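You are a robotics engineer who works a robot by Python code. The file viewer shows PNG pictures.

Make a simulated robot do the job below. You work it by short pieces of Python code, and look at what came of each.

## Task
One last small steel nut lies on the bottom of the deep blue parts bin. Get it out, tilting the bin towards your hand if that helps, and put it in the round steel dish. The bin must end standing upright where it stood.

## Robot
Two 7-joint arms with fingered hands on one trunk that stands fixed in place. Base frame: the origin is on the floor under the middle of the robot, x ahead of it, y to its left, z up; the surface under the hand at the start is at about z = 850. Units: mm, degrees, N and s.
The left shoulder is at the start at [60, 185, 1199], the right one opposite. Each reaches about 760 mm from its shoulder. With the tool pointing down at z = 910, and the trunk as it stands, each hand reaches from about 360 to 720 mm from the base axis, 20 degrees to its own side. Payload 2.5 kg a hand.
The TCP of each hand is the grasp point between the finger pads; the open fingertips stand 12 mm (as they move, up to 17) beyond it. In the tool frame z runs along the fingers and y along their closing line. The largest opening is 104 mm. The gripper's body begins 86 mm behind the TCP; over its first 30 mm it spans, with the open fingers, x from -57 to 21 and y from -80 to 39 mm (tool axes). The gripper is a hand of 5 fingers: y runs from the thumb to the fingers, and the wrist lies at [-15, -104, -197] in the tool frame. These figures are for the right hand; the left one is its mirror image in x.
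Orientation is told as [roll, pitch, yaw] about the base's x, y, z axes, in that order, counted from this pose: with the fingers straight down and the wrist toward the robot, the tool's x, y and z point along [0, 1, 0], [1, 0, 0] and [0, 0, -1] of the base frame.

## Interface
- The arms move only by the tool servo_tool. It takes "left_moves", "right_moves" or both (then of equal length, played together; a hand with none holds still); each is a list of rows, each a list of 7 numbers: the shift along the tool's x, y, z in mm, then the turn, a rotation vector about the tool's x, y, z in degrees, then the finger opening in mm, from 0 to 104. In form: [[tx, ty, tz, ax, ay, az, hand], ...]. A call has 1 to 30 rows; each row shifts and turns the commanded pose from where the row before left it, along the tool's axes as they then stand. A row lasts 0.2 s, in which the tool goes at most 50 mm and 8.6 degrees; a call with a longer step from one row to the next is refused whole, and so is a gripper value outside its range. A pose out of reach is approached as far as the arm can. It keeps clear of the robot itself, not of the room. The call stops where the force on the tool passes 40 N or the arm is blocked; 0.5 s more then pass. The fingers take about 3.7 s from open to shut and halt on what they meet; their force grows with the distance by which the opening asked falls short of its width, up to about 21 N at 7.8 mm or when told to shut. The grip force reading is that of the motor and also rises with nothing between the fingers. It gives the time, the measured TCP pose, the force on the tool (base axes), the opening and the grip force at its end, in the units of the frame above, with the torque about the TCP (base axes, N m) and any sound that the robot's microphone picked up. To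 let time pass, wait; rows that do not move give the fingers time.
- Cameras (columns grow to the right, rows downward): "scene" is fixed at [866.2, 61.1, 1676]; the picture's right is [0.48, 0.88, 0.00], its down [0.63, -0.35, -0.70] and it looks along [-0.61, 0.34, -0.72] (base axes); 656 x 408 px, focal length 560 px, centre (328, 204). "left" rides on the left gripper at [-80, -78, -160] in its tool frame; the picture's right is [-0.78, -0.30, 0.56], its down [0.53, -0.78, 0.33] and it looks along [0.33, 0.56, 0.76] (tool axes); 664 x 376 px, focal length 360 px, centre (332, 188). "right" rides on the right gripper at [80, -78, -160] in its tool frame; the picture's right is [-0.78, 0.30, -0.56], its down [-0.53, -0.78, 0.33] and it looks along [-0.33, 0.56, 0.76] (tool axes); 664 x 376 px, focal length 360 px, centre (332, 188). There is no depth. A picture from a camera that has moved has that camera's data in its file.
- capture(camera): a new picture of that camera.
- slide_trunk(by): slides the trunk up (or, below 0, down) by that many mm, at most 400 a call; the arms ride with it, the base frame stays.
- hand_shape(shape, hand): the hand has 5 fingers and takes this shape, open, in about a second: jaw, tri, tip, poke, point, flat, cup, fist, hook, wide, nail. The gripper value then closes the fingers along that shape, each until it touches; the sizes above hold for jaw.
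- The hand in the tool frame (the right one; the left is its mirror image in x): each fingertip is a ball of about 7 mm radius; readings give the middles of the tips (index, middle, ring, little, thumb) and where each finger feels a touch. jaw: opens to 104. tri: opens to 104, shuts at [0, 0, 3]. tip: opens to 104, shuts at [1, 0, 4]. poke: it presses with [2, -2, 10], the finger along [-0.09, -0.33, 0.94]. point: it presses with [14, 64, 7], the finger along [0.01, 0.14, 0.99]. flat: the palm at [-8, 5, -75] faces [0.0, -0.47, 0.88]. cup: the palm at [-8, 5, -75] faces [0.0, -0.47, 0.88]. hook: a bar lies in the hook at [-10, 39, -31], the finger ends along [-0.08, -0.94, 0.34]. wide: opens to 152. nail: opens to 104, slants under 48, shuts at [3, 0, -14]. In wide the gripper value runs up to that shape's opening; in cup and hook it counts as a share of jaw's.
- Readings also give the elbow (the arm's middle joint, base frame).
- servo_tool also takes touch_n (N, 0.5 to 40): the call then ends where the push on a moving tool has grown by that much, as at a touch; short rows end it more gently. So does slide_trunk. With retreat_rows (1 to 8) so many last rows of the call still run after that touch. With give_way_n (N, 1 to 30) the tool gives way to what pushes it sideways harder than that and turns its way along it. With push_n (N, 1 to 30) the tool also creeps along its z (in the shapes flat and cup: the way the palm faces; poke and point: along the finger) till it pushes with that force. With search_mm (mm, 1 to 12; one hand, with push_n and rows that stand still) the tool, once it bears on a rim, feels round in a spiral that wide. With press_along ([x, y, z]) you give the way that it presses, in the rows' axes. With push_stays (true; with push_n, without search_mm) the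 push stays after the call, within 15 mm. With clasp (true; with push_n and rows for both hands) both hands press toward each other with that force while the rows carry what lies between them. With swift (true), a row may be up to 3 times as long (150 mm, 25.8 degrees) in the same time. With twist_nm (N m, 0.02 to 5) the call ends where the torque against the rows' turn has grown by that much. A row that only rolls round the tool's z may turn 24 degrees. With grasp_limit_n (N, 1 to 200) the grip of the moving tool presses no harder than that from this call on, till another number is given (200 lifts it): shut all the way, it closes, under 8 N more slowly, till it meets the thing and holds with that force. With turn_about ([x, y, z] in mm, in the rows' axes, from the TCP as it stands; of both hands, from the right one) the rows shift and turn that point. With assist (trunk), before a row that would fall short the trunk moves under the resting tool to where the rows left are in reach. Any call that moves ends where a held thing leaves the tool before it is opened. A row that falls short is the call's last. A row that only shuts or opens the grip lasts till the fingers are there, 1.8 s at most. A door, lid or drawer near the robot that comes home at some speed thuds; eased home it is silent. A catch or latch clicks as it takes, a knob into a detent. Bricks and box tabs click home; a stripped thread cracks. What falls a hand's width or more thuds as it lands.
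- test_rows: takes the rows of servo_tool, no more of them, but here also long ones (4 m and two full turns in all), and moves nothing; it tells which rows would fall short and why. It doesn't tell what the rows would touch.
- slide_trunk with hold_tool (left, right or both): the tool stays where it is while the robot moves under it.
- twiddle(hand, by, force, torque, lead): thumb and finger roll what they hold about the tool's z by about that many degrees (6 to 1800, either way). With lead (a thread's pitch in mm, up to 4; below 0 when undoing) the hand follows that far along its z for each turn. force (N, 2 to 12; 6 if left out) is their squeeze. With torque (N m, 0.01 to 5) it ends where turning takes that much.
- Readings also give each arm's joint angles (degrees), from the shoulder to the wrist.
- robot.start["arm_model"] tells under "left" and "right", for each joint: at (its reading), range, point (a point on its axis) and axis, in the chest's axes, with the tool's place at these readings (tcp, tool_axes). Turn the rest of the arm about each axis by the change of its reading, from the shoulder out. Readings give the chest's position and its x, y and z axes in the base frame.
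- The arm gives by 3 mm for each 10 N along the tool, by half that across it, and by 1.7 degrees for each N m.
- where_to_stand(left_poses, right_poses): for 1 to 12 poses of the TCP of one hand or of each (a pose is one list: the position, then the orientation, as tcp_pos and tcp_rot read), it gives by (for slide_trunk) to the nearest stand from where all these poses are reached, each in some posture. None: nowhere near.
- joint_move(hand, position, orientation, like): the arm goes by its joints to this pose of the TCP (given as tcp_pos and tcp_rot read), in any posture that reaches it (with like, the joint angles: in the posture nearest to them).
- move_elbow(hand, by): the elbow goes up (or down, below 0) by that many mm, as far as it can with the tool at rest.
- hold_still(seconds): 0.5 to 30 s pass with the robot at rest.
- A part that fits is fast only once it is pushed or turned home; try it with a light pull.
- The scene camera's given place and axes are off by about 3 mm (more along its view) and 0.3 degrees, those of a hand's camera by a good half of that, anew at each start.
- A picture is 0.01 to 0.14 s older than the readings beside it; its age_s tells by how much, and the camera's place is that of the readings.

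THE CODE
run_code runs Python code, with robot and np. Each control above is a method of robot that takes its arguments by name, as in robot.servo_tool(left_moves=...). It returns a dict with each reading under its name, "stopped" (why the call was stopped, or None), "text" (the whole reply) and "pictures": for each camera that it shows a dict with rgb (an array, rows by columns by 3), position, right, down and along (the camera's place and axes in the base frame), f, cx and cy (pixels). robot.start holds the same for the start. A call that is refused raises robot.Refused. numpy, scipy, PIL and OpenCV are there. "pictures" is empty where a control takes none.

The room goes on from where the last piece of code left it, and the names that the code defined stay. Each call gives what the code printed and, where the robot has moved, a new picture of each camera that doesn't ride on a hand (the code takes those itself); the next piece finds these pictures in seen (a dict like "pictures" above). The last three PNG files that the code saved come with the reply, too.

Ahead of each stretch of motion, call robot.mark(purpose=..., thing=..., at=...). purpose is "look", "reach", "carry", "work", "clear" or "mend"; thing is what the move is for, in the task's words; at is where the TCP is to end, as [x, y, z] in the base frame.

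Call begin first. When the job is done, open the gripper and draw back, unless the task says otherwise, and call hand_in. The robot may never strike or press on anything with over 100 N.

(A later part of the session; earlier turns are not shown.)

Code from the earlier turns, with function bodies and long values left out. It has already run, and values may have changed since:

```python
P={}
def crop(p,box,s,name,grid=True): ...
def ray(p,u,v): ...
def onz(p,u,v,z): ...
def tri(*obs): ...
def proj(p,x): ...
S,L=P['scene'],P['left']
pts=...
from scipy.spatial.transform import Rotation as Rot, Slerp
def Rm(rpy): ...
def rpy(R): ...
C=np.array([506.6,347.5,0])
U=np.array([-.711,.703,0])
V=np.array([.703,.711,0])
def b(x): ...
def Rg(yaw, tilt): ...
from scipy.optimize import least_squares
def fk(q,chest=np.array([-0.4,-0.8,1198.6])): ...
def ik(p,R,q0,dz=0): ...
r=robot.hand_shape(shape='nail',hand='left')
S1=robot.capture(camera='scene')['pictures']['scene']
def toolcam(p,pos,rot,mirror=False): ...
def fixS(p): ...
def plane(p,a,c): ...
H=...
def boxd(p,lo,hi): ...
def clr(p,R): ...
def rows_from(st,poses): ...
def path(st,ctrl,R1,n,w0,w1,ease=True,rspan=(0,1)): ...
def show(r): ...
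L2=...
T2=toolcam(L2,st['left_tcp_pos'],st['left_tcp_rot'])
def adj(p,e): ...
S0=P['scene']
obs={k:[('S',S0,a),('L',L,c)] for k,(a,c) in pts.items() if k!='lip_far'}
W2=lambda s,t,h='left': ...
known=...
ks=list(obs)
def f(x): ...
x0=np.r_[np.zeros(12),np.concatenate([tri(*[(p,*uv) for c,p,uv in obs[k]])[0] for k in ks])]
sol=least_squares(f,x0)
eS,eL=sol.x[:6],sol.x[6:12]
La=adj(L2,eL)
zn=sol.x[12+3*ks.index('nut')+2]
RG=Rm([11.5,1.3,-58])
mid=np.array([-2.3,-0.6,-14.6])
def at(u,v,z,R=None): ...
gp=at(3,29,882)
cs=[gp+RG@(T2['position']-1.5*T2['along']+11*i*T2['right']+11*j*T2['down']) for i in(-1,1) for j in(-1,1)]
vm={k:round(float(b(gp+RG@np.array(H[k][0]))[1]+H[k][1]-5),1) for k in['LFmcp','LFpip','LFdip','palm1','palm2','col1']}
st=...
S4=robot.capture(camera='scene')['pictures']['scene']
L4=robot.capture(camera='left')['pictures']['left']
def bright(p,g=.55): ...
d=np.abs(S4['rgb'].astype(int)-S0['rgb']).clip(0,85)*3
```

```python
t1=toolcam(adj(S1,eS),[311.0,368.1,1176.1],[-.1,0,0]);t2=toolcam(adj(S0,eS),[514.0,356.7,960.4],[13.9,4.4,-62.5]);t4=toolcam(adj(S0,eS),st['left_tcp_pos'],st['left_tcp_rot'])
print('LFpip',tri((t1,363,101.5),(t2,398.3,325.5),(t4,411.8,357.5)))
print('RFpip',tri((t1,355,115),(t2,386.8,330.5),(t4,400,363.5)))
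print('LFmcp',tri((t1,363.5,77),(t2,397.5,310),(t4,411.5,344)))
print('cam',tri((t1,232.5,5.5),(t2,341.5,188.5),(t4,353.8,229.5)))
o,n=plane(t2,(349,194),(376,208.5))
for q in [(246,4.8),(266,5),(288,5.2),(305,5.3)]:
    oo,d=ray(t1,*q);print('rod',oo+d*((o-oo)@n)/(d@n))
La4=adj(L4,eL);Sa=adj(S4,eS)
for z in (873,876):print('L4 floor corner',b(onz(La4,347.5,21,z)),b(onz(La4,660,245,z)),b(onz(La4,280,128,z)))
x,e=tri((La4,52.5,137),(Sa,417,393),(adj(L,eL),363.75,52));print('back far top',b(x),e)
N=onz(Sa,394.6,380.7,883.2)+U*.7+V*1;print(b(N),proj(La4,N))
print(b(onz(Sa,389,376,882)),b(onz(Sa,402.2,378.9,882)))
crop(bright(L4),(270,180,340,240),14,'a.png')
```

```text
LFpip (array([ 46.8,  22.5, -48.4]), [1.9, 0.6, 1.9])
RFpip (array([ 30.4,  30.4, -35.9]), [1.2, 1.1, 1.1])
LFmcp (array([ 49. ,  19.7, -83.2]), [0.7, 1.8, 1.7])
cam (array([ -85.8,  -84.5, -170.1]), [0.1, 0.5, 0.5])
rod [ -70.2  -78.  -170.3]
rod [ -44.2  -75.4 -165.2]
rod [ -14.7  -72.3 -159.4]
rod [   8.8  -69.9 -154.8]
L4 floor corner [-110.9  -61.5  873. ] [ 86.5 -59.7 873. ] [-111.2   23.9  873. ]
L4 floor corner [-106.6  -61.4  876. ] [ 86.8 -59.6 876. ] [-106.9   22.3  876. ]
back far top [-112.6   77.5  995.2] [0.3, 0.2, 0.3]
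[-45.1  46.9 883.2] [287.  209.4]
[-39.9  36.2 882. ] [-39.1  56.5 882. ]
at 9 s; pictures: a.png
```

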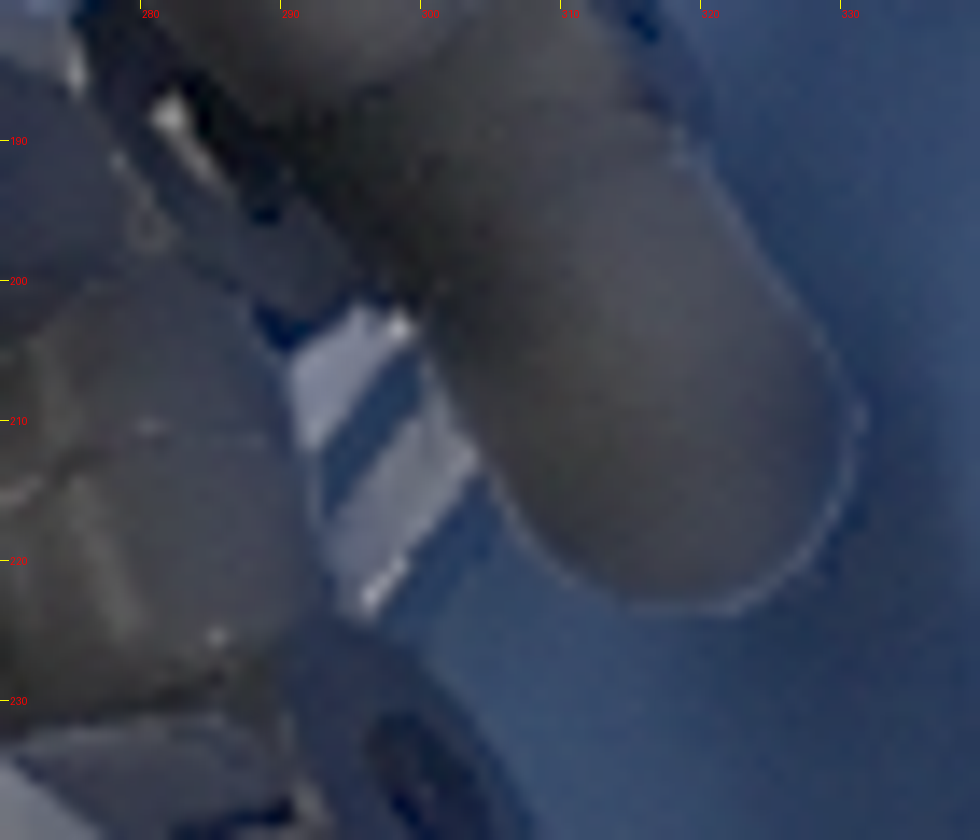

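```python
H={'LFmcp':([48.5,17,-82],10),'LFpip':([46.5,22,-46],9),'LFdip':([42,1,-43],8),'RFpip':([30.4,30.4,-35],10),'RFdip':([27,4,-34],8),'MFpip':([11,33,-30],10),'MFmcp':([10,30,-82],11),'RFmcp':([30,27,-82],11),'FFpip':([-8,48,-40],10),'FFmcp':([-13,28,-82],11),
'palm1':([46,-15,-100],11),'palm2':([41,-40,-115],11),'col1':([15,-55,-132],31),'col2':([15,-71,-153],31),'wr':([15,-104,-197],45),'cam':([-85.8,-84.5,-170],19),'th':([0,-52,-20],10)}
for i,s in enumerate(np.linspace(0,1,16)):H[f'rod{i}']=(np.array([15,-70,-153])*(1-s)+s*np.array([-85.8,-84.5,-170]),5)
W=[([-113,74,870],[118,78,996]),([-113,-69,870],[118,-63,996]),([112,-68,870],[118,78,941]),([112,-68,870],[118,-56,996]),([112,66,870],[118,78,996]),([-113,-68,975],[-98,78,996]),([-113,-68,870],[-107,78,996])]
def clr(p,R): return sorted((round(float(min(boxd(b(p+R@np.array(c)),*w) for w in W)-rr),1),k) for k,(c,rr) in H.items())
print('now',clr(np.array(st['left_tcp_pos']),Rm(st['left_tcp_rot']))[:5])
IT=np.array([0,37,3.])
def ati(u,v,z,R): return C+U*u+V*v+[0,0,z]-R@IT
for yaw in(-55,-45,-38,-30):
  for pit in (0,8):
    for t in(22,27,32):
        R=Rm([t,pit,yaw]);p=ati(-45,45.5,890,R);print(yaw,pit,t,clr(p,R)[:4],b(p+R@[0,-38,2]))
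for v in (5,10,15,20):
  for t in(0,4,8):
    R=Rm([t,0,-46]);print('grasp',v,t,clr(at(-30,v,882,R),R)[:3])
```

```text
now [(-0.2, 'LFdip'), (-0.0, 'LFpip'), (0.6, 'palm1'), (3.0, 'LFmcp'), (3.1, 'palm2')]
-55 0 22 [(-7.5, 'LFpip'), (-7.3, 'LFdip'), (2.0, 'LFmcp'), (3.6, 'RFdip')] [ 28.9  58.6 890.9]
-55 0 27 [(-2.2, 'LFdip'), (-2.0, 'LFpip'), (-0.4, 'cam'), (7.5, 'RFdip')] [ 28.9  58.5 890.9]
-55 0 32 [(0.8, 'rod11'), (3.0, 'LFdip'), (3.0, 'rod12'), (3.2, 'rod10')] [ 28.9  58.4 890.8]
-55 8 22 [(-5.9, 'LFpip'), (-5.8, 'LFdip'), (4.5, 'LFmcp'), (4.8, 'RFdip')] [ 28.   58.4 901.4]
-55 8 27 [(-0.6, 'LFdip'), (-0.4, 'LFpip'), (8.6, 'RFdip'), (8.9, 'RFpip')] [ 28.   58.3 901.3]
-55 8 32 [(4.6, 'LFdip'), (5.3, 'LFpip'), (11.4, 'cam'), (12.6, 'RFdip')] [ 28.   58.3 901.3]
-45 0 22 [(-5.3, 'LFpip'), (-1.4, 'LFdip'), (4.5, 'RFpip'), (5.3, 'LFmcp')] [ 30.   45.5 890.9]
-45 0 27 [(0.2, 'LFpip'), (3.8, 'LFdip'), (8.6, 'RFpip'), (13.1, 'RFdip')] [ 30.   45.5 890.9]
-45 0 32 [(6.0, 'LFpip'), (9.1, 'LFdip'), (9.4, 'rod8'), (10.8, 'rod9')] [ 30.   45.4 890.8]
-45 8 22 [(-5.3, 'LFpip'), (-1.3, 'LFdip'), (4.6, 'RFpip'), (5.4, 'LFmcp')] [ 29.1  45.5 901.4]
-45 8 27 [(0.3, 'LFpip'), (3.8, 'LFdip'), (8.7, 'RFpip'), (13.1, 'RFdip')] [ 29.1  45.5 901.3]
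-45 8 32 [(6.0, 'LFpip'), (9.1, 'LFdip'), (12.9, 'RFpip'), (17.1, 'RFdip')] [ 29.2  45.4 901.3]
-38 0 22 [(-3.3, 'LFpip'), (3.1, 'LFdip'), (5.4, 'RFpip'), (7.8, 'LFmcp')] [ 29.5  36.4 890.9]
-38 0 27 [(2.2, 'LFpip'), (8.3, 'LFdip'), (9.5, 'RFpip'), (16.2, 'LFmcp')] [ 29.4  36.3 890.9]
-38 0 32 [(7.9, 'LFpip'), (11.7, 'col1'), (12.3, 'col2'), (13.5, 'LFdip')] [ 29.4  36.2 890.8]
-38 8 22 [(-4.4, 'LFpip'), (2.2, 'LFdip'), (4.7, 'RFpip'), (6.2, 'LFmcp')] [ 28.6  36.5 901.4]
-38 8 27 [(1.1, 'LFpip'), (7.3, 'LFdip'), (8.7, 'RFpip'), (14.6, 'LFmcp')] [ 28.6  36.4 901.3]
-38 8 32 [(6.8, 'LFpip'), (12.5, 'LFdip'), (12.9, 'RFpip'), (19.1, 'col1')] [ 28.6  36.3 901.3]
-30 0 22 [(-0.6, 'LFpip'), (6.7, 'RFpip'), (8.6, 'LFdip'), (10.9, 'LFmcp')] [ 27.5  26.1 890.9]
-30 0 27 [(4.8, 'LFpip'), (10.7, 'RFpip'), (13.2, 'col1'), (13.6, 'LFdip')] [ 27.4  26.  890.9]
-30 0 32 [(1.7, 'col1'), (5.8, 'col2'), (10.3, 'LFpip'), (14.7, 'RFpip')] [ 27.4  26.  890.8]
-30 8 22 [(-2.9, 'LFpip'), (5.0, 'RFpip'), (6.5, 'LFdip'), (7.4, 'LFmcp')] [ 26.6  26.3 901.4]
-30 8 27 [(2.4, 'LFpip'), (9.0, 'RFpip'), (11.4, 'LFdip'), (15.6, 'LFmcp')] [ 26.6  26.3 901.3]
-30 8 32 [(7.9, 'LFpip'), (12.2, 'col1'), (13.0, 'RFpip'), (16.5, 'LFdip')] [ 26.6  26.2 901.3]
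grasp 5 0 [(8.6, 'LFmcp'), (9.4, 'palm1'), (11.7, 'LFpip')]
grasp 5 4 [(13.5, 'LFmcp'), (14.1, 'LFpip'), (15.5, 'palm1')]
grasp 5 8 [(16.6, 'LFpip'), (18.5, 'LFmcp'), (18.6, 'FFpip')]
grasp 10 0 [(3.6, 'LFmcp'), (4.4, 'palm1'), (6.7, 'LFpip')]
grasp 10 4 [(8.5, 'LFmcp'), (9.1, 'LFpip'), (10.5, 'palm1')]
grasp 10 8 [(11.6, 'LFpip'), (13.5, 'LFmcp'), (16.1, 'LFdip')]
grasp 15 0 [(-1.4, 'LFmcp'), (-0.6, 'palm1'), (1.7, 'LFpip')]
grasp 15 4 [(3.5, 'LFmcp'), (4.1, 'LFpip'), (5.5, 'palm1')]
grasp 15 8 [(6.6, 'LFpip'), (8.5, 'LFmcp'), (11.1, 'LFdip')]
grasp 20 0 [(-6.4, 'LFmcp'), (-5.6, 'palm1'), (-3.3, 'LFpip')]
grasp 20 4 [(-1.5, 'LFmcp'), (-0.9, 'LFpip'), (0.5, 'palm1')]
grasp 20 8 [(1.6, 'LFpip'), (3.5, 'LFmcp'), (6.1, 'LFdip')]
at 9 s; pictures: none, as the robot has not moved
```

```python
RD=Rm([30.5,3,-43])
p0=np.array(st['left_tcp_pos']);pe=ati(-45,45.5,897,RD)
ps=path(st,[p0-V*8+[0,0,22],pe-V*10+[0,0,14],pe],RD,11,60,60,rspan=(0,.9))
for p,R,w in ps:print(b(p),b(p+R@IT),clr(p,R)[:2])
RE=Rm([10,3,-45])
sl=Slerp([0,1],Rot.from_matrix([RD,RE]))
dr=[(ati(-45+15*s,45.5-37*s,889,sl(s).as_matrix()),sl(s).as_matrix(),60) for s in np.linspace(0,1,6)]
print([clr(p,R)[0] for p,R,w in dr])
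RG=Rm([5,0,-46])
tr=robot.test_rows(left_moves=rows_from(st,ps+dr+[(at(-30,10,900),RG,28),(at(-30,10,878),RG,28)]))['text'];print(tr)
if 'every row' in tr and min(clr(p,R)[0][0] for p,R,w in ps)>-0.3:
    robot.mark(purpose="mend",thing="small steel nut",at=[float(x) for x in pe.round()])
    st=robot.servo_tool(left_moves=rows_from(st,ps));show(st)
    L5=robot.capture(camera='left')['pictures']['left'];crop(bright(L5,.7),(260,140,400,260),8,'b.png')
    S5=robot.capture(camera='scene')['pictures']['scene'];crop(S5,(280,190,480,408),5,'a.png')
    print([b(W2(st,t)) for t in st['left_fingertips']])
```

```text
[  0.7  34.4 879.3] [-35.4  26.7 875.2] [(0.6, 'LFdip'), (0.7, 'LFpip')]
[  0.6  33.2 883.1] [-35.6  26.2 878.9] [(2.6, 'LFpip'), (2.8, 'LFdip')]
[  0.   31.9 888.7] [-36.4  26.  884.3] [(5.0, 'LFpip'), (5.7, 'LFdip')]
[ -1.1  31.2 895.1] [-37.7  26.6 890.5] [(7.3, 'LFpip'), (8.5, 'LFdip')]
[ -2.8  31.5 900.9] [-39.5  28.6 896.2] [(8.8, 'LFpip'), (10.7, 'LFdip')]
[ -4.7  33.  905.1] [-41.5  31.7 900.3] [(9.4, 'LFpip'), (11.9, 'LFdip')]
[ -6.4  35.4 906.8] [-43.2  35.7 902.1] [(9.1, 'LFpip'), (12.2, 'LFdip')]
[ -7.5  38.1 906.2] [-44.3  39.9 901.6] [(8.3, 'LFpip'), (11.9, 'LFdip')]
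[ -8.1  40.6 904.3] [-44.8  43.2 899.8] [(7.0, 'LFpip'), (10.9, 'LFdip')]
[ -8.2  42.3 902.3] [-45.   44.9 897.8] [(5.3, 'LFpip'), (9.2, 'LFdip')]
[ -8.2  42.9 901.5] [-45.   45.5 897. ] [(4.7, 'LFpip'), (8.6, 'LFdip')]
[(4.7, 'LFpip'), (7.3, 'LFpip'), (10.1, 'LFpip'), (12.9, 'LFpip'), (16.0, 'LFpip'), (19.2, 'LFpip')]
every row is in reach
left fingertips at the last pose, as now bent (base frame): [[549.0, 318.0, 877.0], [538.0, 342.0, 911.0], [546.0, 355.0, 921.0], [554.0, 363.0, 929.0], [519.0, 349.0, 878.0]]
{'stopped': None, 'time': 10.9, 'tcp_pos': [539.8, 370.7, 901.1], 'tcp_rot': [30.6, 2.8, -42.8], 'wrist_force': [0.0, 0.5, 0.9], 'wrist_torque': [0.02, -0.01, -0.01], 'width': 59.6, 'finger_force': 0.1, 'shape': 'nail', 'fingertips': [[0.1, 37.2, -4.6], [8.4, -4.3, -47.0], [24.6, -6.9, -55.0], [36.8, -7.6, -62.5], [0.3, -38.3, -5.0]], 'joint angles': [-40.8, 124.6, 16.4, 91.4, 108.4, -18.6, -34.2], 'elbow': [180.4, 403.3, 1198.2], 'chest position': [-0.4, -0.4, 1088.0]}
[array([-44.7,  38.8, 903.3]), array([ -5.7,  23.1, 946. ]), array([ -3.6,  32.9, 961.2]), array([ -3.3,  39.6, 973.9]), array([ 30.6,  36.3, 907.4])]
at 11 s; pictures: scene, b.png, a.png
```

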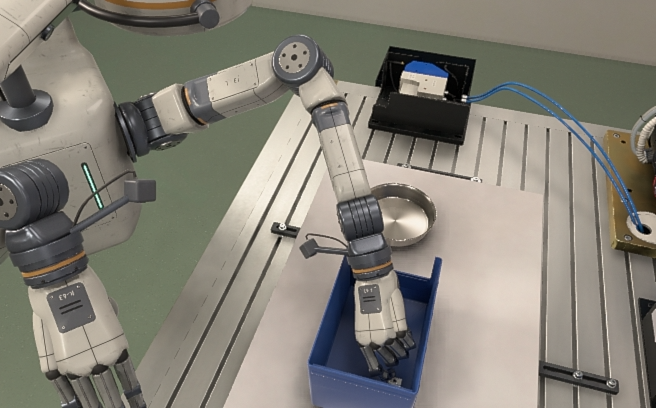

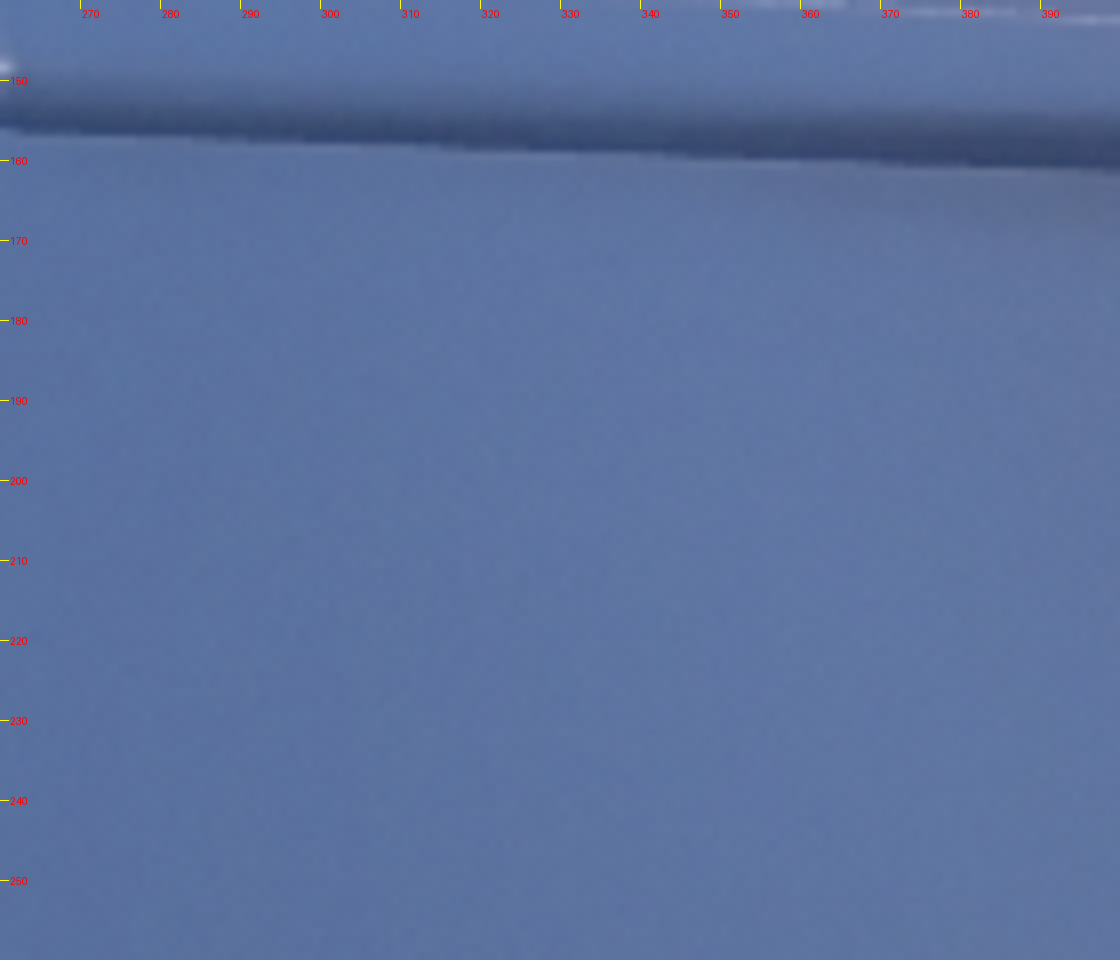

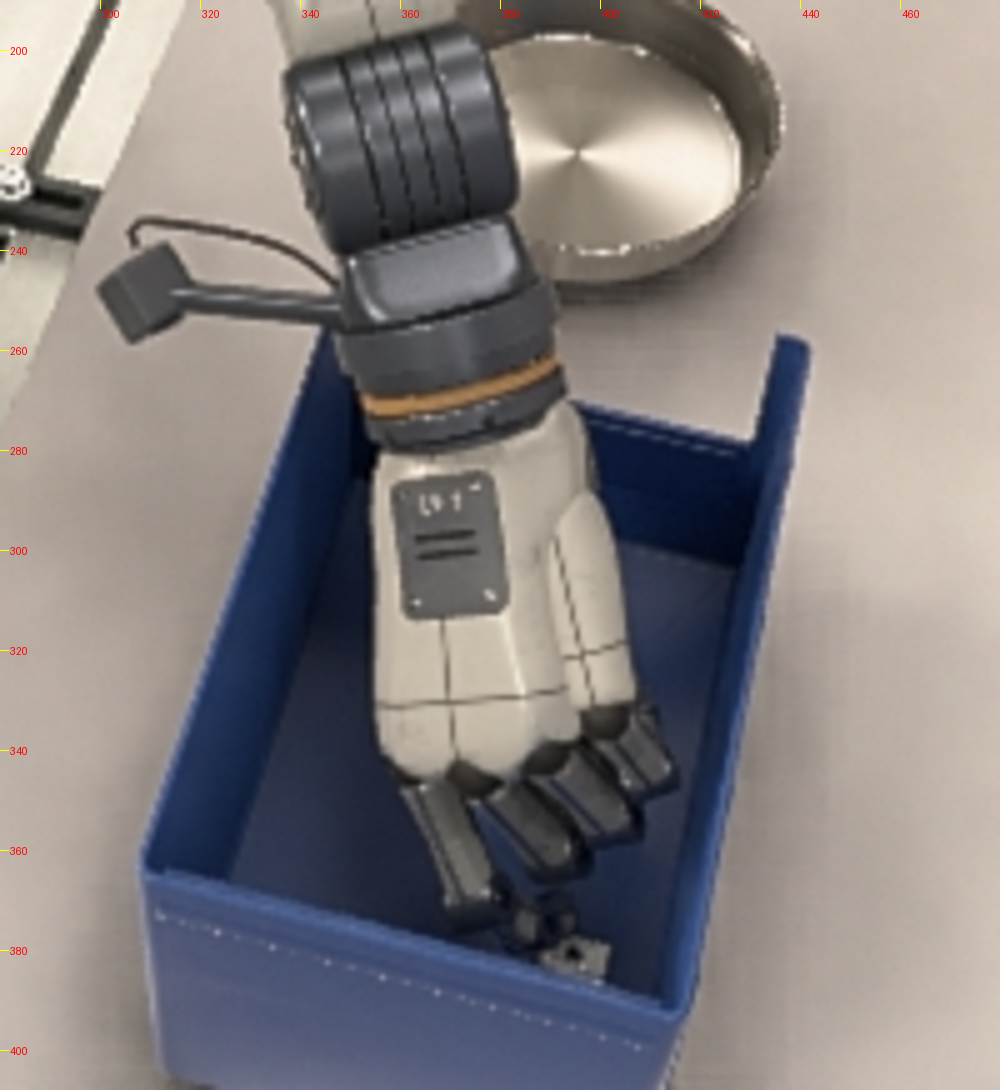

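```python
IT=np.array([0,44.3,3.])
ps=path(st,[ati(-45,45,894,RD)],RD,4,74,74)+[(ati(-45,45,z,RD),RD,74) for z in np.arange(893,886.5,-1)]
robot.mark(purpose="reach",thing="small steel nut",at=[float(x) for x in ati(-45,45,890,RD).round()])
st=robot.servo_tool(left_moves=rows_from(st,ps),touch_n=2);print(st['text'].split('right_tcp')[0]);show(st)
print([b(W2(st,t)) for t in st['left_fingertips']])
S6=robot.capture(camera='scene')['pictures']['scene'];crop(bright(S6,.7),(350,330,435,405),12,'a.png')
print(proj(Sa,W2(st,st['left_fingertips'][0])))
```

```text
time: 13.8
left_tcp_pos: [539.8, 377.7, 894.1]
left_tcp_rot: [30.6, 2.7, -42.8]
left_wrist_force: [0.2, 0.3, 0.9]
left_wrist_torque: [-0.05, -0.01, 0.04]
left_width: 74.4
left_finger_force: 0.0
left_shape: nail
left_fingertips: [[0.2, 44.0, 4.5], [8.4, -4.3, -47.0], [24.6, -6.9, -55.0], [36.8, -7.6, -62.5], [-0.5, -44.5, 3.7]]
left_touch: [[-3.5, 43.6, 9.1], -, -, -, -]
left_joint angles: [-41.6, 123.4, 16.5, 91.2, 108.0, -18.0, -35.2]
left_elbow: [175.1, 404.6, 1193.9]

{'stopped': "stopped in row 11 (left hand): the force on the tool changed by as much as was asked; the commanded pose now lies on the row's line, as far along as the tool got", 'time': 13.8, 'tcp_pos': [539.8, 377.7, 894.1], 'tcp_rot': [30.6, 2.7, -42.8], 'wrist_force': [0.2, 0.3, 0.9], 'wrist_torque': [-0.05, -0.01, 0.04], 'width': 74.4, 'finger_force': 0.0, 'shape': 'nail', 'fingertips': [[0.2, 44.0, 4.5], [8.4, -4.3, -47.0], [24.6, -6.9, -55.0], [36.8, -7.6, -62.5], [-0.5, -44.5, 3.7]], 'touch': [[-3.5, 43.6, 9.1], None, None, None, None], 'joint angles': [-41.6, 123.4, 16.5, 91.2, 108.0, -18.0, -35.2], 'elbow': [175.1, 404.6, 1193.9], 'chest position': [-0.5, -0.5, 1088.0]}
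[array([-46. ,  48.7, 888.3]), array([ -0.7,  28.1, 939. ]), array([  1.5,  37.9, 954.2]), array([  1.8,  44.5, 966.9]), array([ 42.3,  44.8, 892.8])]
[396.7 379.7]
at 14 s; pictures: scene, a.png
```

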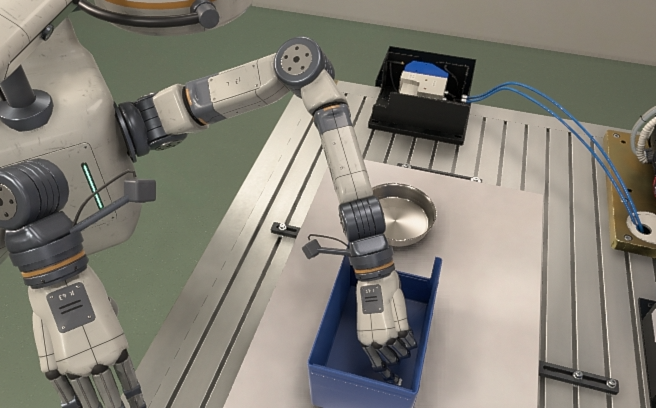

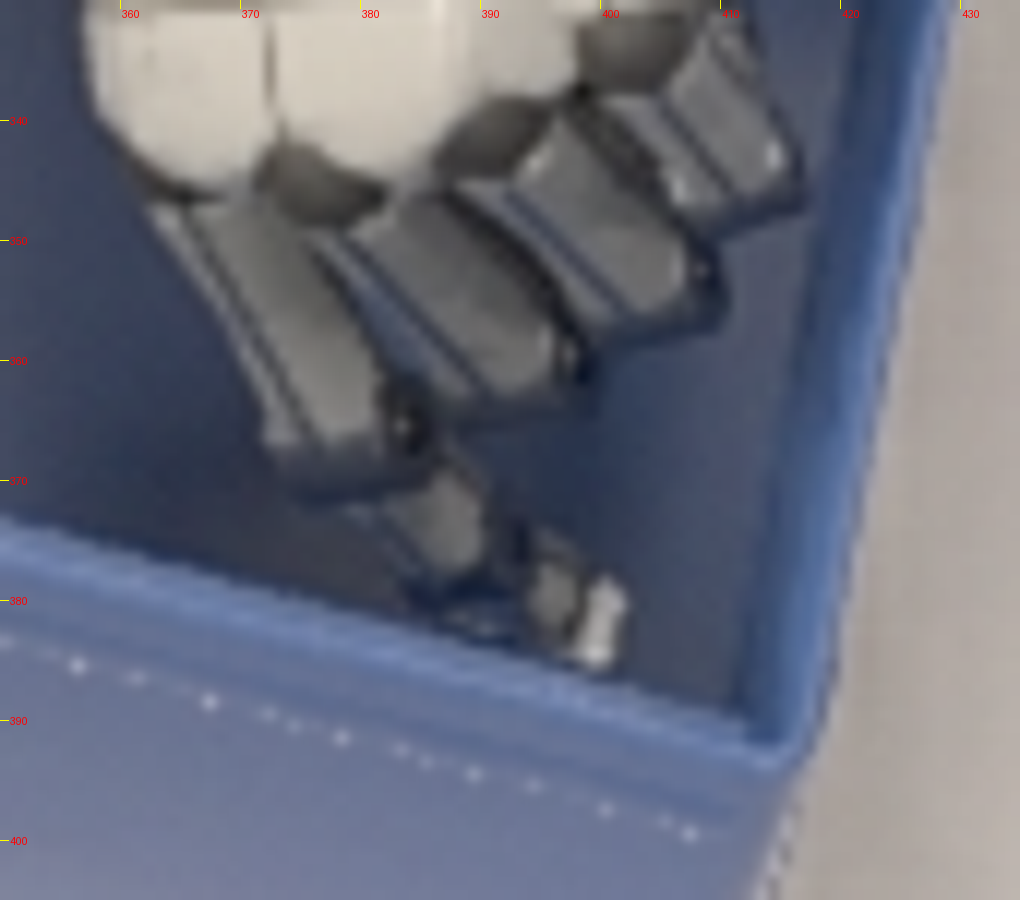

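```python
IT=np.array([0.2,44,4.0])
R1=Rm(st['left_tcp_rot']);i0=b(W2(st,IT));RE=Rm([10,3,-45]);sl=Slerp([0,1],Rot.from_matrix([R1,RE]))
ss=[0,0]+[(1-np.cos(np.pi*i/14))/2 for i in range(1,15)]
pI=W2(st,IT)
ps=[(pI+U*12*s-V*36*s-sl(s).as_matrix()@IT,sl(s).as_matrix(),74) for s in ss]
print([clr(p,R)[0] for p,R,w in ps])
robot.mark(purpose="work",thing="small steel nut",at=[float(x) for x in ps[-1][0].round()])
pa=sl(.5).as_matrix().T@np.array([0,0,-1.])
st=robot.servo_tool(left_moves=rows_from(st,ps),push_n=2,press_along=[float(x) for x in pa]);print(st['text'].split('right_tcp')[0]);print(st['stopped'])
print([b(W2(st,t)) for t in st['left_fingertips']])
S7=robot.capture(camera='scene')['pictures']['scene'];crop(bright(S7,.7),(290,230,460,408),6,'a.png')
L7=robot.capture(camera='left')['pictures']['left'];crop(bright(L7,.7),(0,0,664,376),2,'b.png',False)
```

```text
[(2.8, 'LFpip'), (2.8, 'LFpip'), (2.9, 'LFpip'), (3.3, 'LFpip'), (4.0, 'LFpip'), (4.9, 'LFpip'), (6.1, 'LFpip'), (7.3, 'LFpip'), (8.7, 'LFpip'), (10.2, 'LFpip'), (11.6, 'LFpip'), (12.8, 'LFpip'), (14.0, 'LFpip'), (14.8, 'LFpip'), (15.3, 'LFpip'), (15.5, 'LFpip')]
time: 17.3
left_tcp_pos: [506.7, 362.7, 896.9]
left_tcp_rot: [10.0, 3.0, -45.4]
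left_wrist_force: [0.2, -0.3, 2.1]
left_wrist_torque: [-0.04, -0.08, -0.01]
left_width: 78.0
left_finger_force: 0.0
left_shape: nail
left_fingertips: [[0.2, 43.8, 4.6], [8.4, -4.3, -47.0], [24.6, -6.9, -55.0], [36.8, -7.6, -62.5], [-0.5, -44.5, 3.7]]
left_touch: [[-0.9, 42.5, 9.6], -, -, -, -]
left_joint angles: [-50.9, 117.3, 34.3, 79.1, 132.5, -44.3, -55.3]
left_elbow: [172.4, 418.4, 1159.3]

None
[array([-32.9,  11.3, 890.1]), array([ 12.4,  11. , 944.8]), array([ 14.3,  25.6, 955.6]), array([ 14.3,  36.3, 965.1]), array([ 55.2,  11.6, 895.5])]
at 17 s; pictures: scene, a.png, b.png
```

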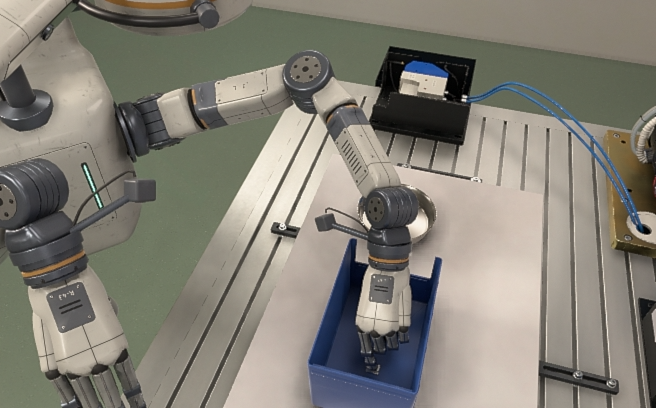

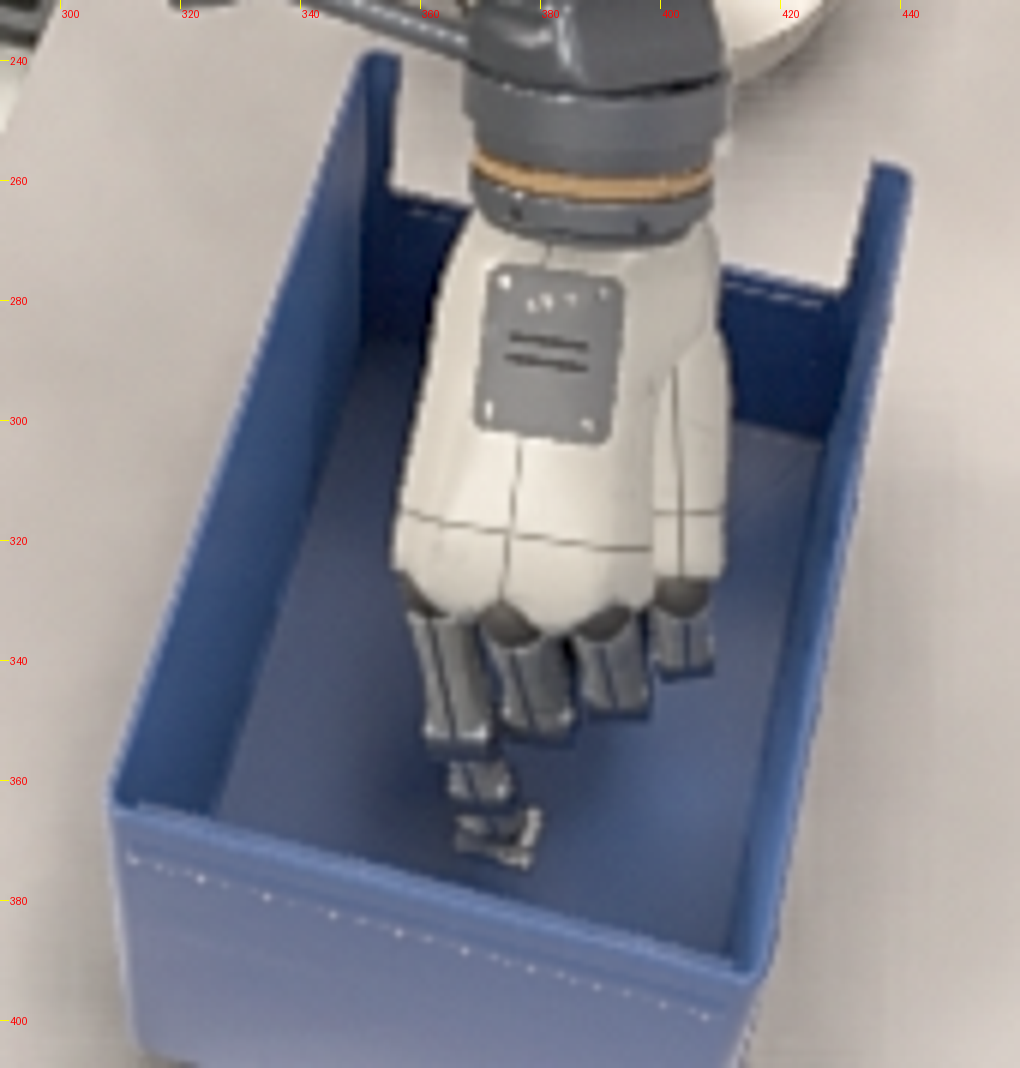

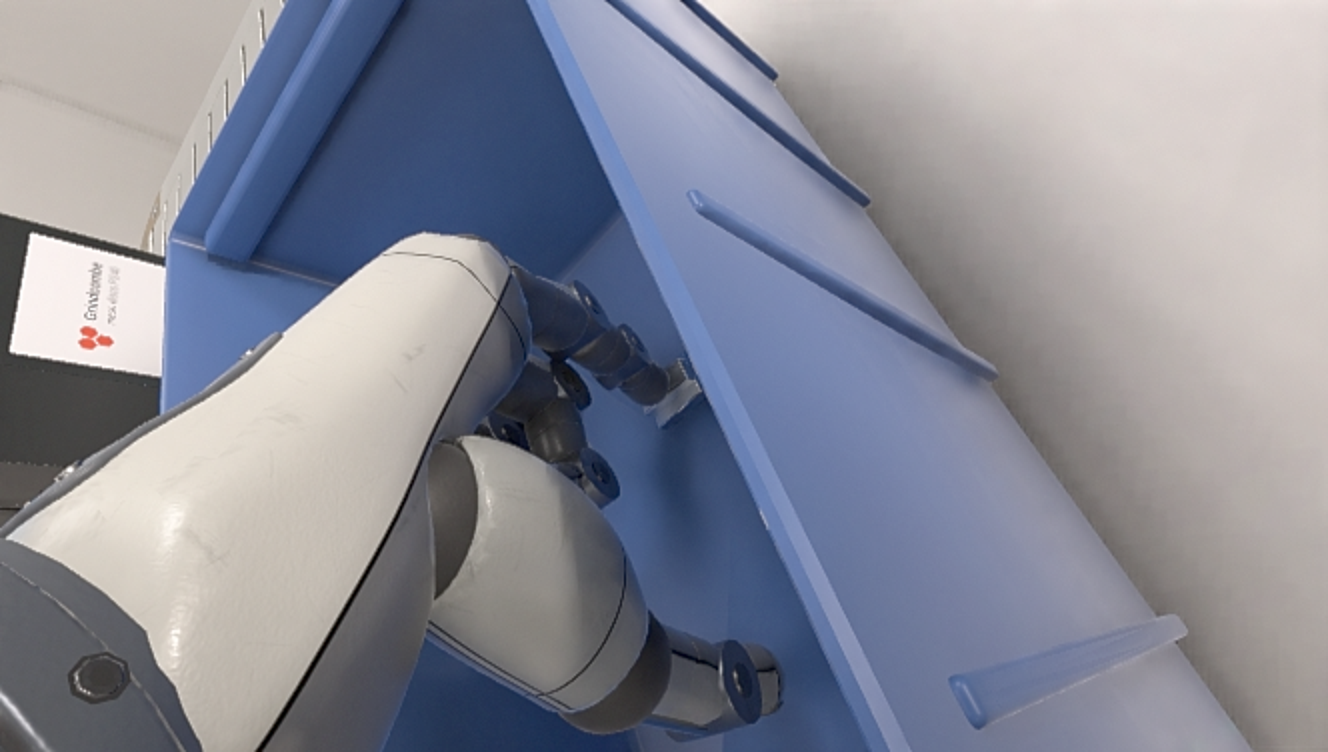

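```python
La=adj(L7,eL)
print([b(onz(Sa,290+q[0]/6,230+q[1]/6,879.5)) for q in[(455,848),(531,868),(543,810)]],[b(onz(La,q[0]/2,q[1]/2,879.5)) for q in[(662,427),(702,390)]])
RG=Rm([3,0,-46])
p0=np.array(st['left_tcp_pos']);pe=at(-33,10,890)
ps=path(st,[p0+[0,0,18],pe+[0,0,32],pe],RG,12,26,26)
ps=[(p,R,74 if i<2 else 26) for i,(p,R,w) in enumerate(ps)]
for p,R,w in ps:print(b(p),b(p+R@IT),clr(p,R)[:2])
robot.mark(purpose="reach",thing="small steel nut",at=[float(x) for x in at(-33,10,882).round()])
st=robot.servo_tool(left_moves=rows_from(st,ps));show(st)
print([b(W2(st,t)) for t in st['left_fingertips']])
S8=robot.capture(camera='scene')['pictures']['scene'];crop(bright(S8,.7),(290,230,460,408),6,'a.png')
L8=robot.capture(camera='left')['pictures']['left'];crop(bright(L8,.6),(270,180,410,320),7,'b.png')
```

```text
[array([-40.8,   0.2, 879.5]), array([-40.9,  20.2, 879.5]), array([-24.2,  19.8, 879.5])] [array([-22.7,  18.3, 879.5]), array([-23.5,  -0.3, 879.5])]
[ 10.6  10.9 897.8] [-33.2  11.2 891.6] [(16.5, 'LFpip'), (19.7, 'LFmcp')]
[ 10.   10.9 900.2] [-33.7  11.2 894.1] [(16.2, 'LFpip'), (19.1, 'LFmcp')]
[  8.   11.  903.2] [-35.7  11.2 897.3] [(15.6, 'LFpip'), (18.2, 'LFmcp')]
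[  3.7  11.2 905.7] [-40.1  11.3 900. ] [(14.8, 'LFpip'), (16.9, 'LFmcp')]
[ -3.1  11.5 906.5] [-47.   11.5 901.1] [(13.7, 'LFpip'), (15.3, 'LFmcp')]
[-11.5  12.  905. ] [-55.4  11.8 899.9] [(12.5, 'LFpip'), (13.5, 'LFmcp')]
[-19.9  12.4 900.9] [-63.8  12.1 896.1] [(11.3, 'LFpip'), (11.7, 'LFmcp')]
[-26.7  12.7 894.9] [-70.7  12.3 890.4] [(10.1, 'LFmcp'), (10.3, 'LFpip')]
[-31.1  12.9 888. ] [-75.1  12.4 883.7] [(8.9, 'LFmcp'), (9.4, 'LFpip')]
[-33.1  13.  881.6] [-77.1  12.5 877.5] [(7.9, 'LFmcp'), (8.9, 'LFpip')]
[-33.6  13.  877.2] [-77.6  12.4 873.1] [(7.4, 'LFmcp'), (8.6, 'LFpip')]
[-33.7  13.  875.5] [-77.7  12.4 871.6] [(7.2, 'LFmcp'), (8.5, 'LFpip')]
{'stopped': None, 'time': 20.1, 'tcp_pos': [539.8, 334.1, 872.3], 'tcp_rot': [3.0, 0.5, -45.9], 'wrist_force': [-0.1, -0.2, 0.2], 'wrist_torque': [0.01, 0.01, 0.02], 'width': 26.6, 'finger_force': 0.0, 'shape': 'nail', 'fingertips': [[-2.1, 20.6, -14.0], [8.4, -4.3, -47.0], [24.6, -6.9, -55.0], [35.8, -7.4, -61.6], [-2.3, -21.5, -14.2]], 'joint angles': [-67.0, 125.7, 44.1, 64.3, 146.3, -48.1, -62.7], 'elbow': [221.9, 396.9, 1139.8], 'chest position': [-0.4, -0.4, 1088.0]}
[array([-53.7,  10.5, 886. ]), array([-29.3,  19.8, 919.7]), array([-27.1,  35.6, 928.6]), array([-26.9,  46.5, 935.8]), array([-11.6,  11.2, 886.5])]
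at 20 s; pictures: scene, a.png, b.png
```

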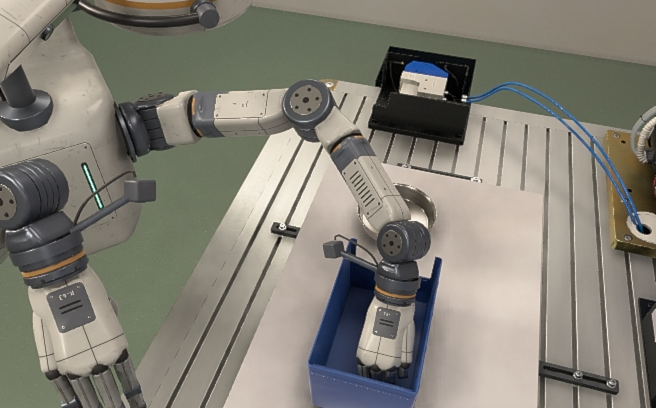

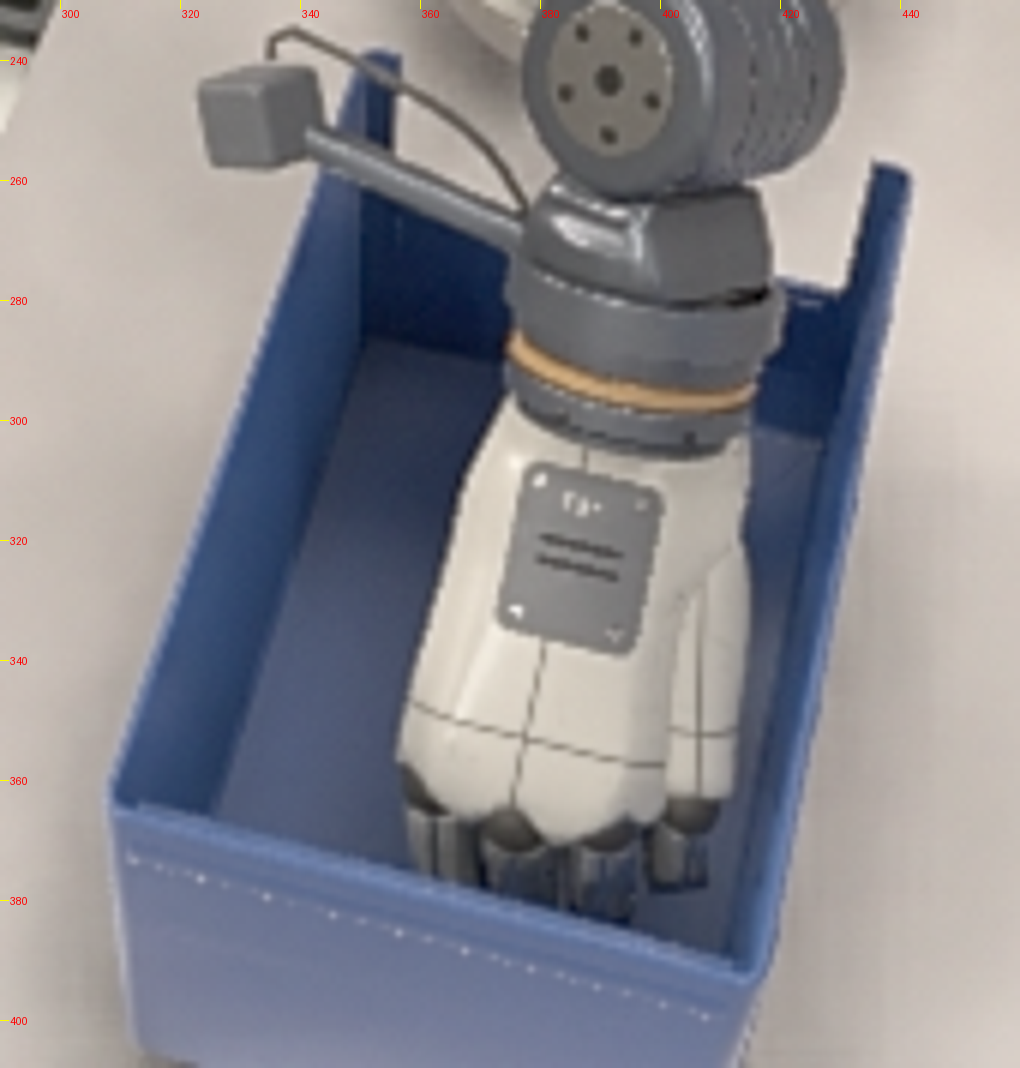

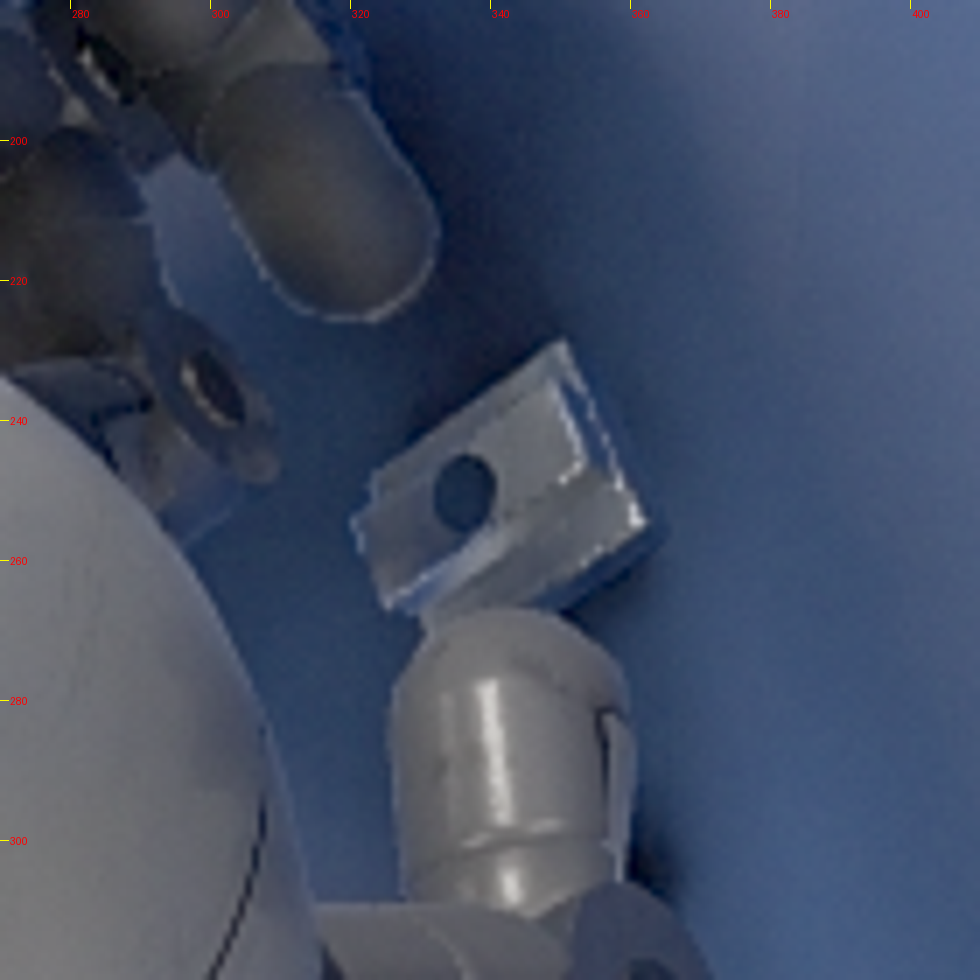

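```python
n8=onz(adj(L8,eL),336.4,250.3,883);m8=(W2(st,st['left_fingertips'][0])+W2(st,st['left_fingertips'][4]))/2
print(b(n8),b(m8));d=n8-m8;d[2]=0
assert np.linalg.norm(d)<4
dt=Rm(st['left_tcp_rot']).T@(d*.8+[0,0,-1.5])
robot.mark(purpose="reach",thing="small steel nut",at=[539,334,868])
st=robot.servo_tool(left_moves=[[*map(float,dt),0,0,0,26]]+[[0,0,0,0,0,0,26]]*4,push_n=3);show(st)
if st['left_wrist_force'][2]>1.5:
    st=robot.servo_tool(left_moves=[[0,0,0,0,0,0,0]]*3,push_n=3,grasp_limit_n=5);show(st)
print([b(W2(st,t)) for t in st['left_fingertips']])
L9=robot.capture(camera='left')['pictures']['left'];crop(bright(L9,.6),(270,180,410,320),7,'b.png')
```

```text
[-31.    8.9 883. ] [-32.6  10.9 886.3]
{'stopped': None, 'time': 21.6, 'tcp_pos': [538.9, 333.9, 867.9], 'tcp_rot': [3.0, 0.3, -46.0], 'wrist_force': [-0.6, 0.8, 3.5], 'mean force': [-0.15, -0.09, 1.29], 'wrist_torque': [-0.05, -0.05, 0.0], 'width': 26.6, 'finger_force': 0.1, 'shape': 'nail', 'fingertips': [[-1.6, 19.2, -14.9], [8.4, -4.3, -47.0], [24.6, -6.9, -55.0], [35.8, -7.4, -61.6], [-2.3, -21.5, -14.2]], 'touch': [[-5.7, 15.1, -7.6], None, None, None, None], 'joint angles': [-67.5, 125.3, 43.9, 64.8, 146.7, -47.2, -63.2], 'elbow': [218.3, 397.4, 1137.2], 'chest position': [-0.7, -0.5, 1088.0]}
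{'stopped': None, 'time': 23.4, 'tcp_pos': [537.0, 334.4, 868.3], 'tcp_rot': [3.1, 0.3, -46.0], 'wrist_force': [0.3, 0.3, 3.3], 'mean force': [-0.17, -0.01, 3.14], 'wrist_torque': [-0.03, 0.0, 0.0], 'width': 11.7, 'finger_force': 5.3, 'shape': 'nail', 'fingertips': [[-3.2, 11.4, -14.0], [8.2, -3.5, -53.9], [25.0, -7.6, -61.7], [36.0, -6.8, -68.0], [-2.8, -15.2, -14.7]], 'touch': [[-1.1, 8.9, -7.6], None, None, None, [-0.1, -9.1, -9.5]], 'joint angles': [-67.3, 125.2, 43.8, 65.0, 146.6, -47.2, -63.1], 'elbow': [219.2, 398.4, 1141.0], 'chest position': [-0.6, -0.6, 1088.0]}
[array([-42.2,   7.8, 882. ]), array([-27.7,  17.4, 922.6]), array([-24.1,  33.8, 931.3]), array([-25.1,  44.5, 938.2]), array([-15.6,   8.8, 882.9])]
at 23 s; pictures: scene, b.png
```

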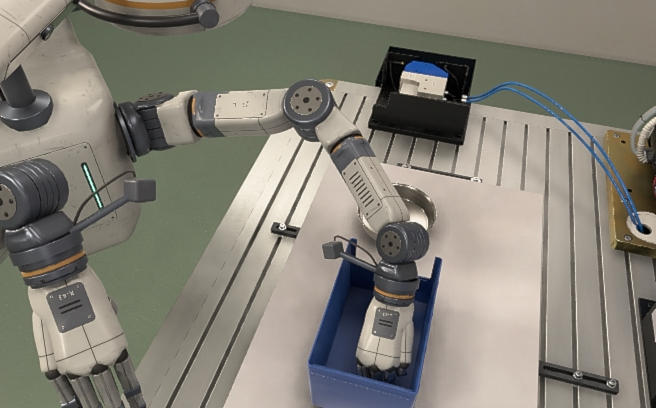

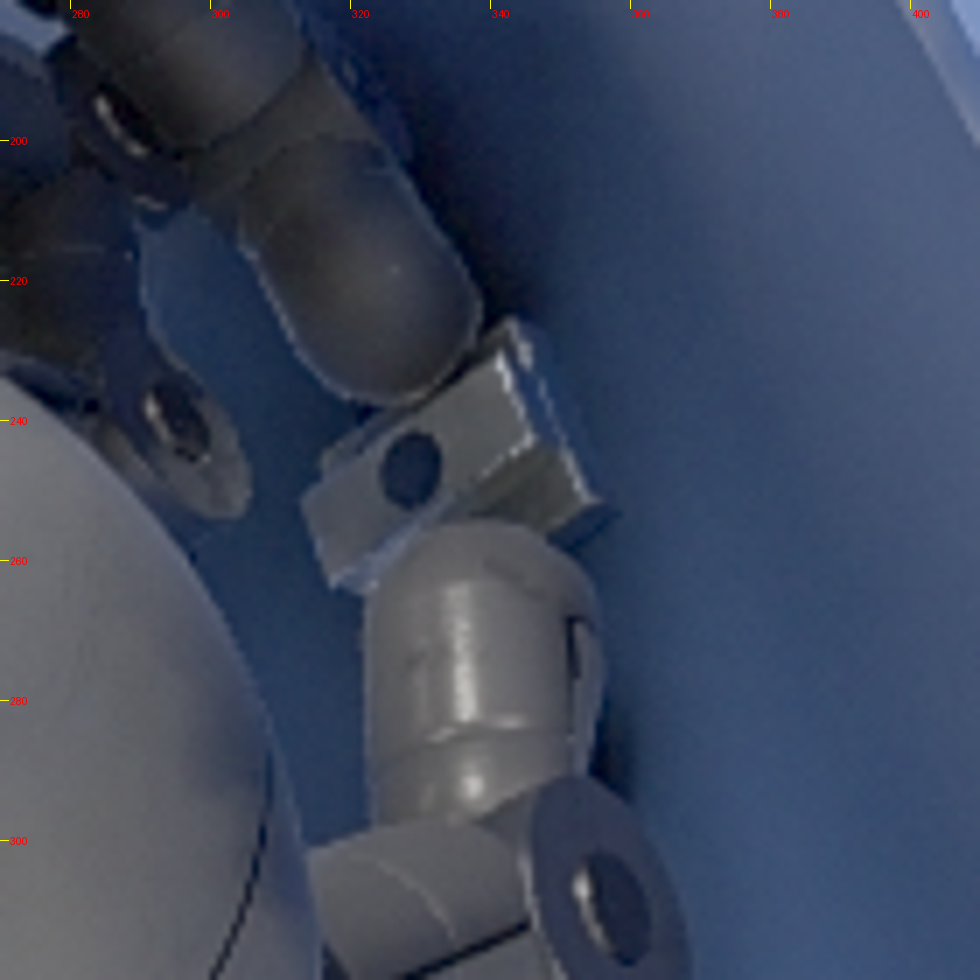

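```python
dish=onz(Sa,395.4,220.6,874);print(dish,b(dish))
robot.mark(purpose="carry",thing="small steel nut",at=[float(x) for x in (dish-[0,0,6]).round()])
up=Rm(st['left_tcp_rot']).T@np.array([0,0,1.])
st=robot.servo_tool(left_moves=[[*map(float,up*s),0,0,0,0] for s in(4,8,8,8,8,8,8)]);show(st)
L10=robot.capture(camera='left')['pictures']['left'];crop(bright(L10,.6),(270,180,410,320),7,'b.png')
```

```text
[291.4 537.9 874. ] [286.8 -15.9 874. ]
{'stopped': None, 'time': 25.2, 'tcp_pos': [538.6, 334.7, 919.1], 'tcp_rot': [3.1, 0.4, -46.0], 'wrist_force': [0.1, 0.7, -0.4], 'wrist_torque': [0.0, 0.03, -0.03], 'width': 11.7, 'finger_force': 5.2, 'shape': 'nail', 'fingertips': [[-4.3, 11.9, -13.9], [8.3, -2.3, -56.8], [25.1, -5.2, -63.5], [35.4, -5.8, -69.4], [-2.8, -15.2, -14.7]], 'touch': [[-0.4, 6.7, -8.3], None, None, None, [0.4, -8.8, -8.0]], 'joint angles': [-60.0, 125.6, 43.1, 64.8, 144.3, -53.3, -58.7], 'elbow': [213.2, 398.8, 1158.6], 'chest position': [-0.4, -0.4, 1088.0]}
at 25 s; pictures: scene, b.png
```

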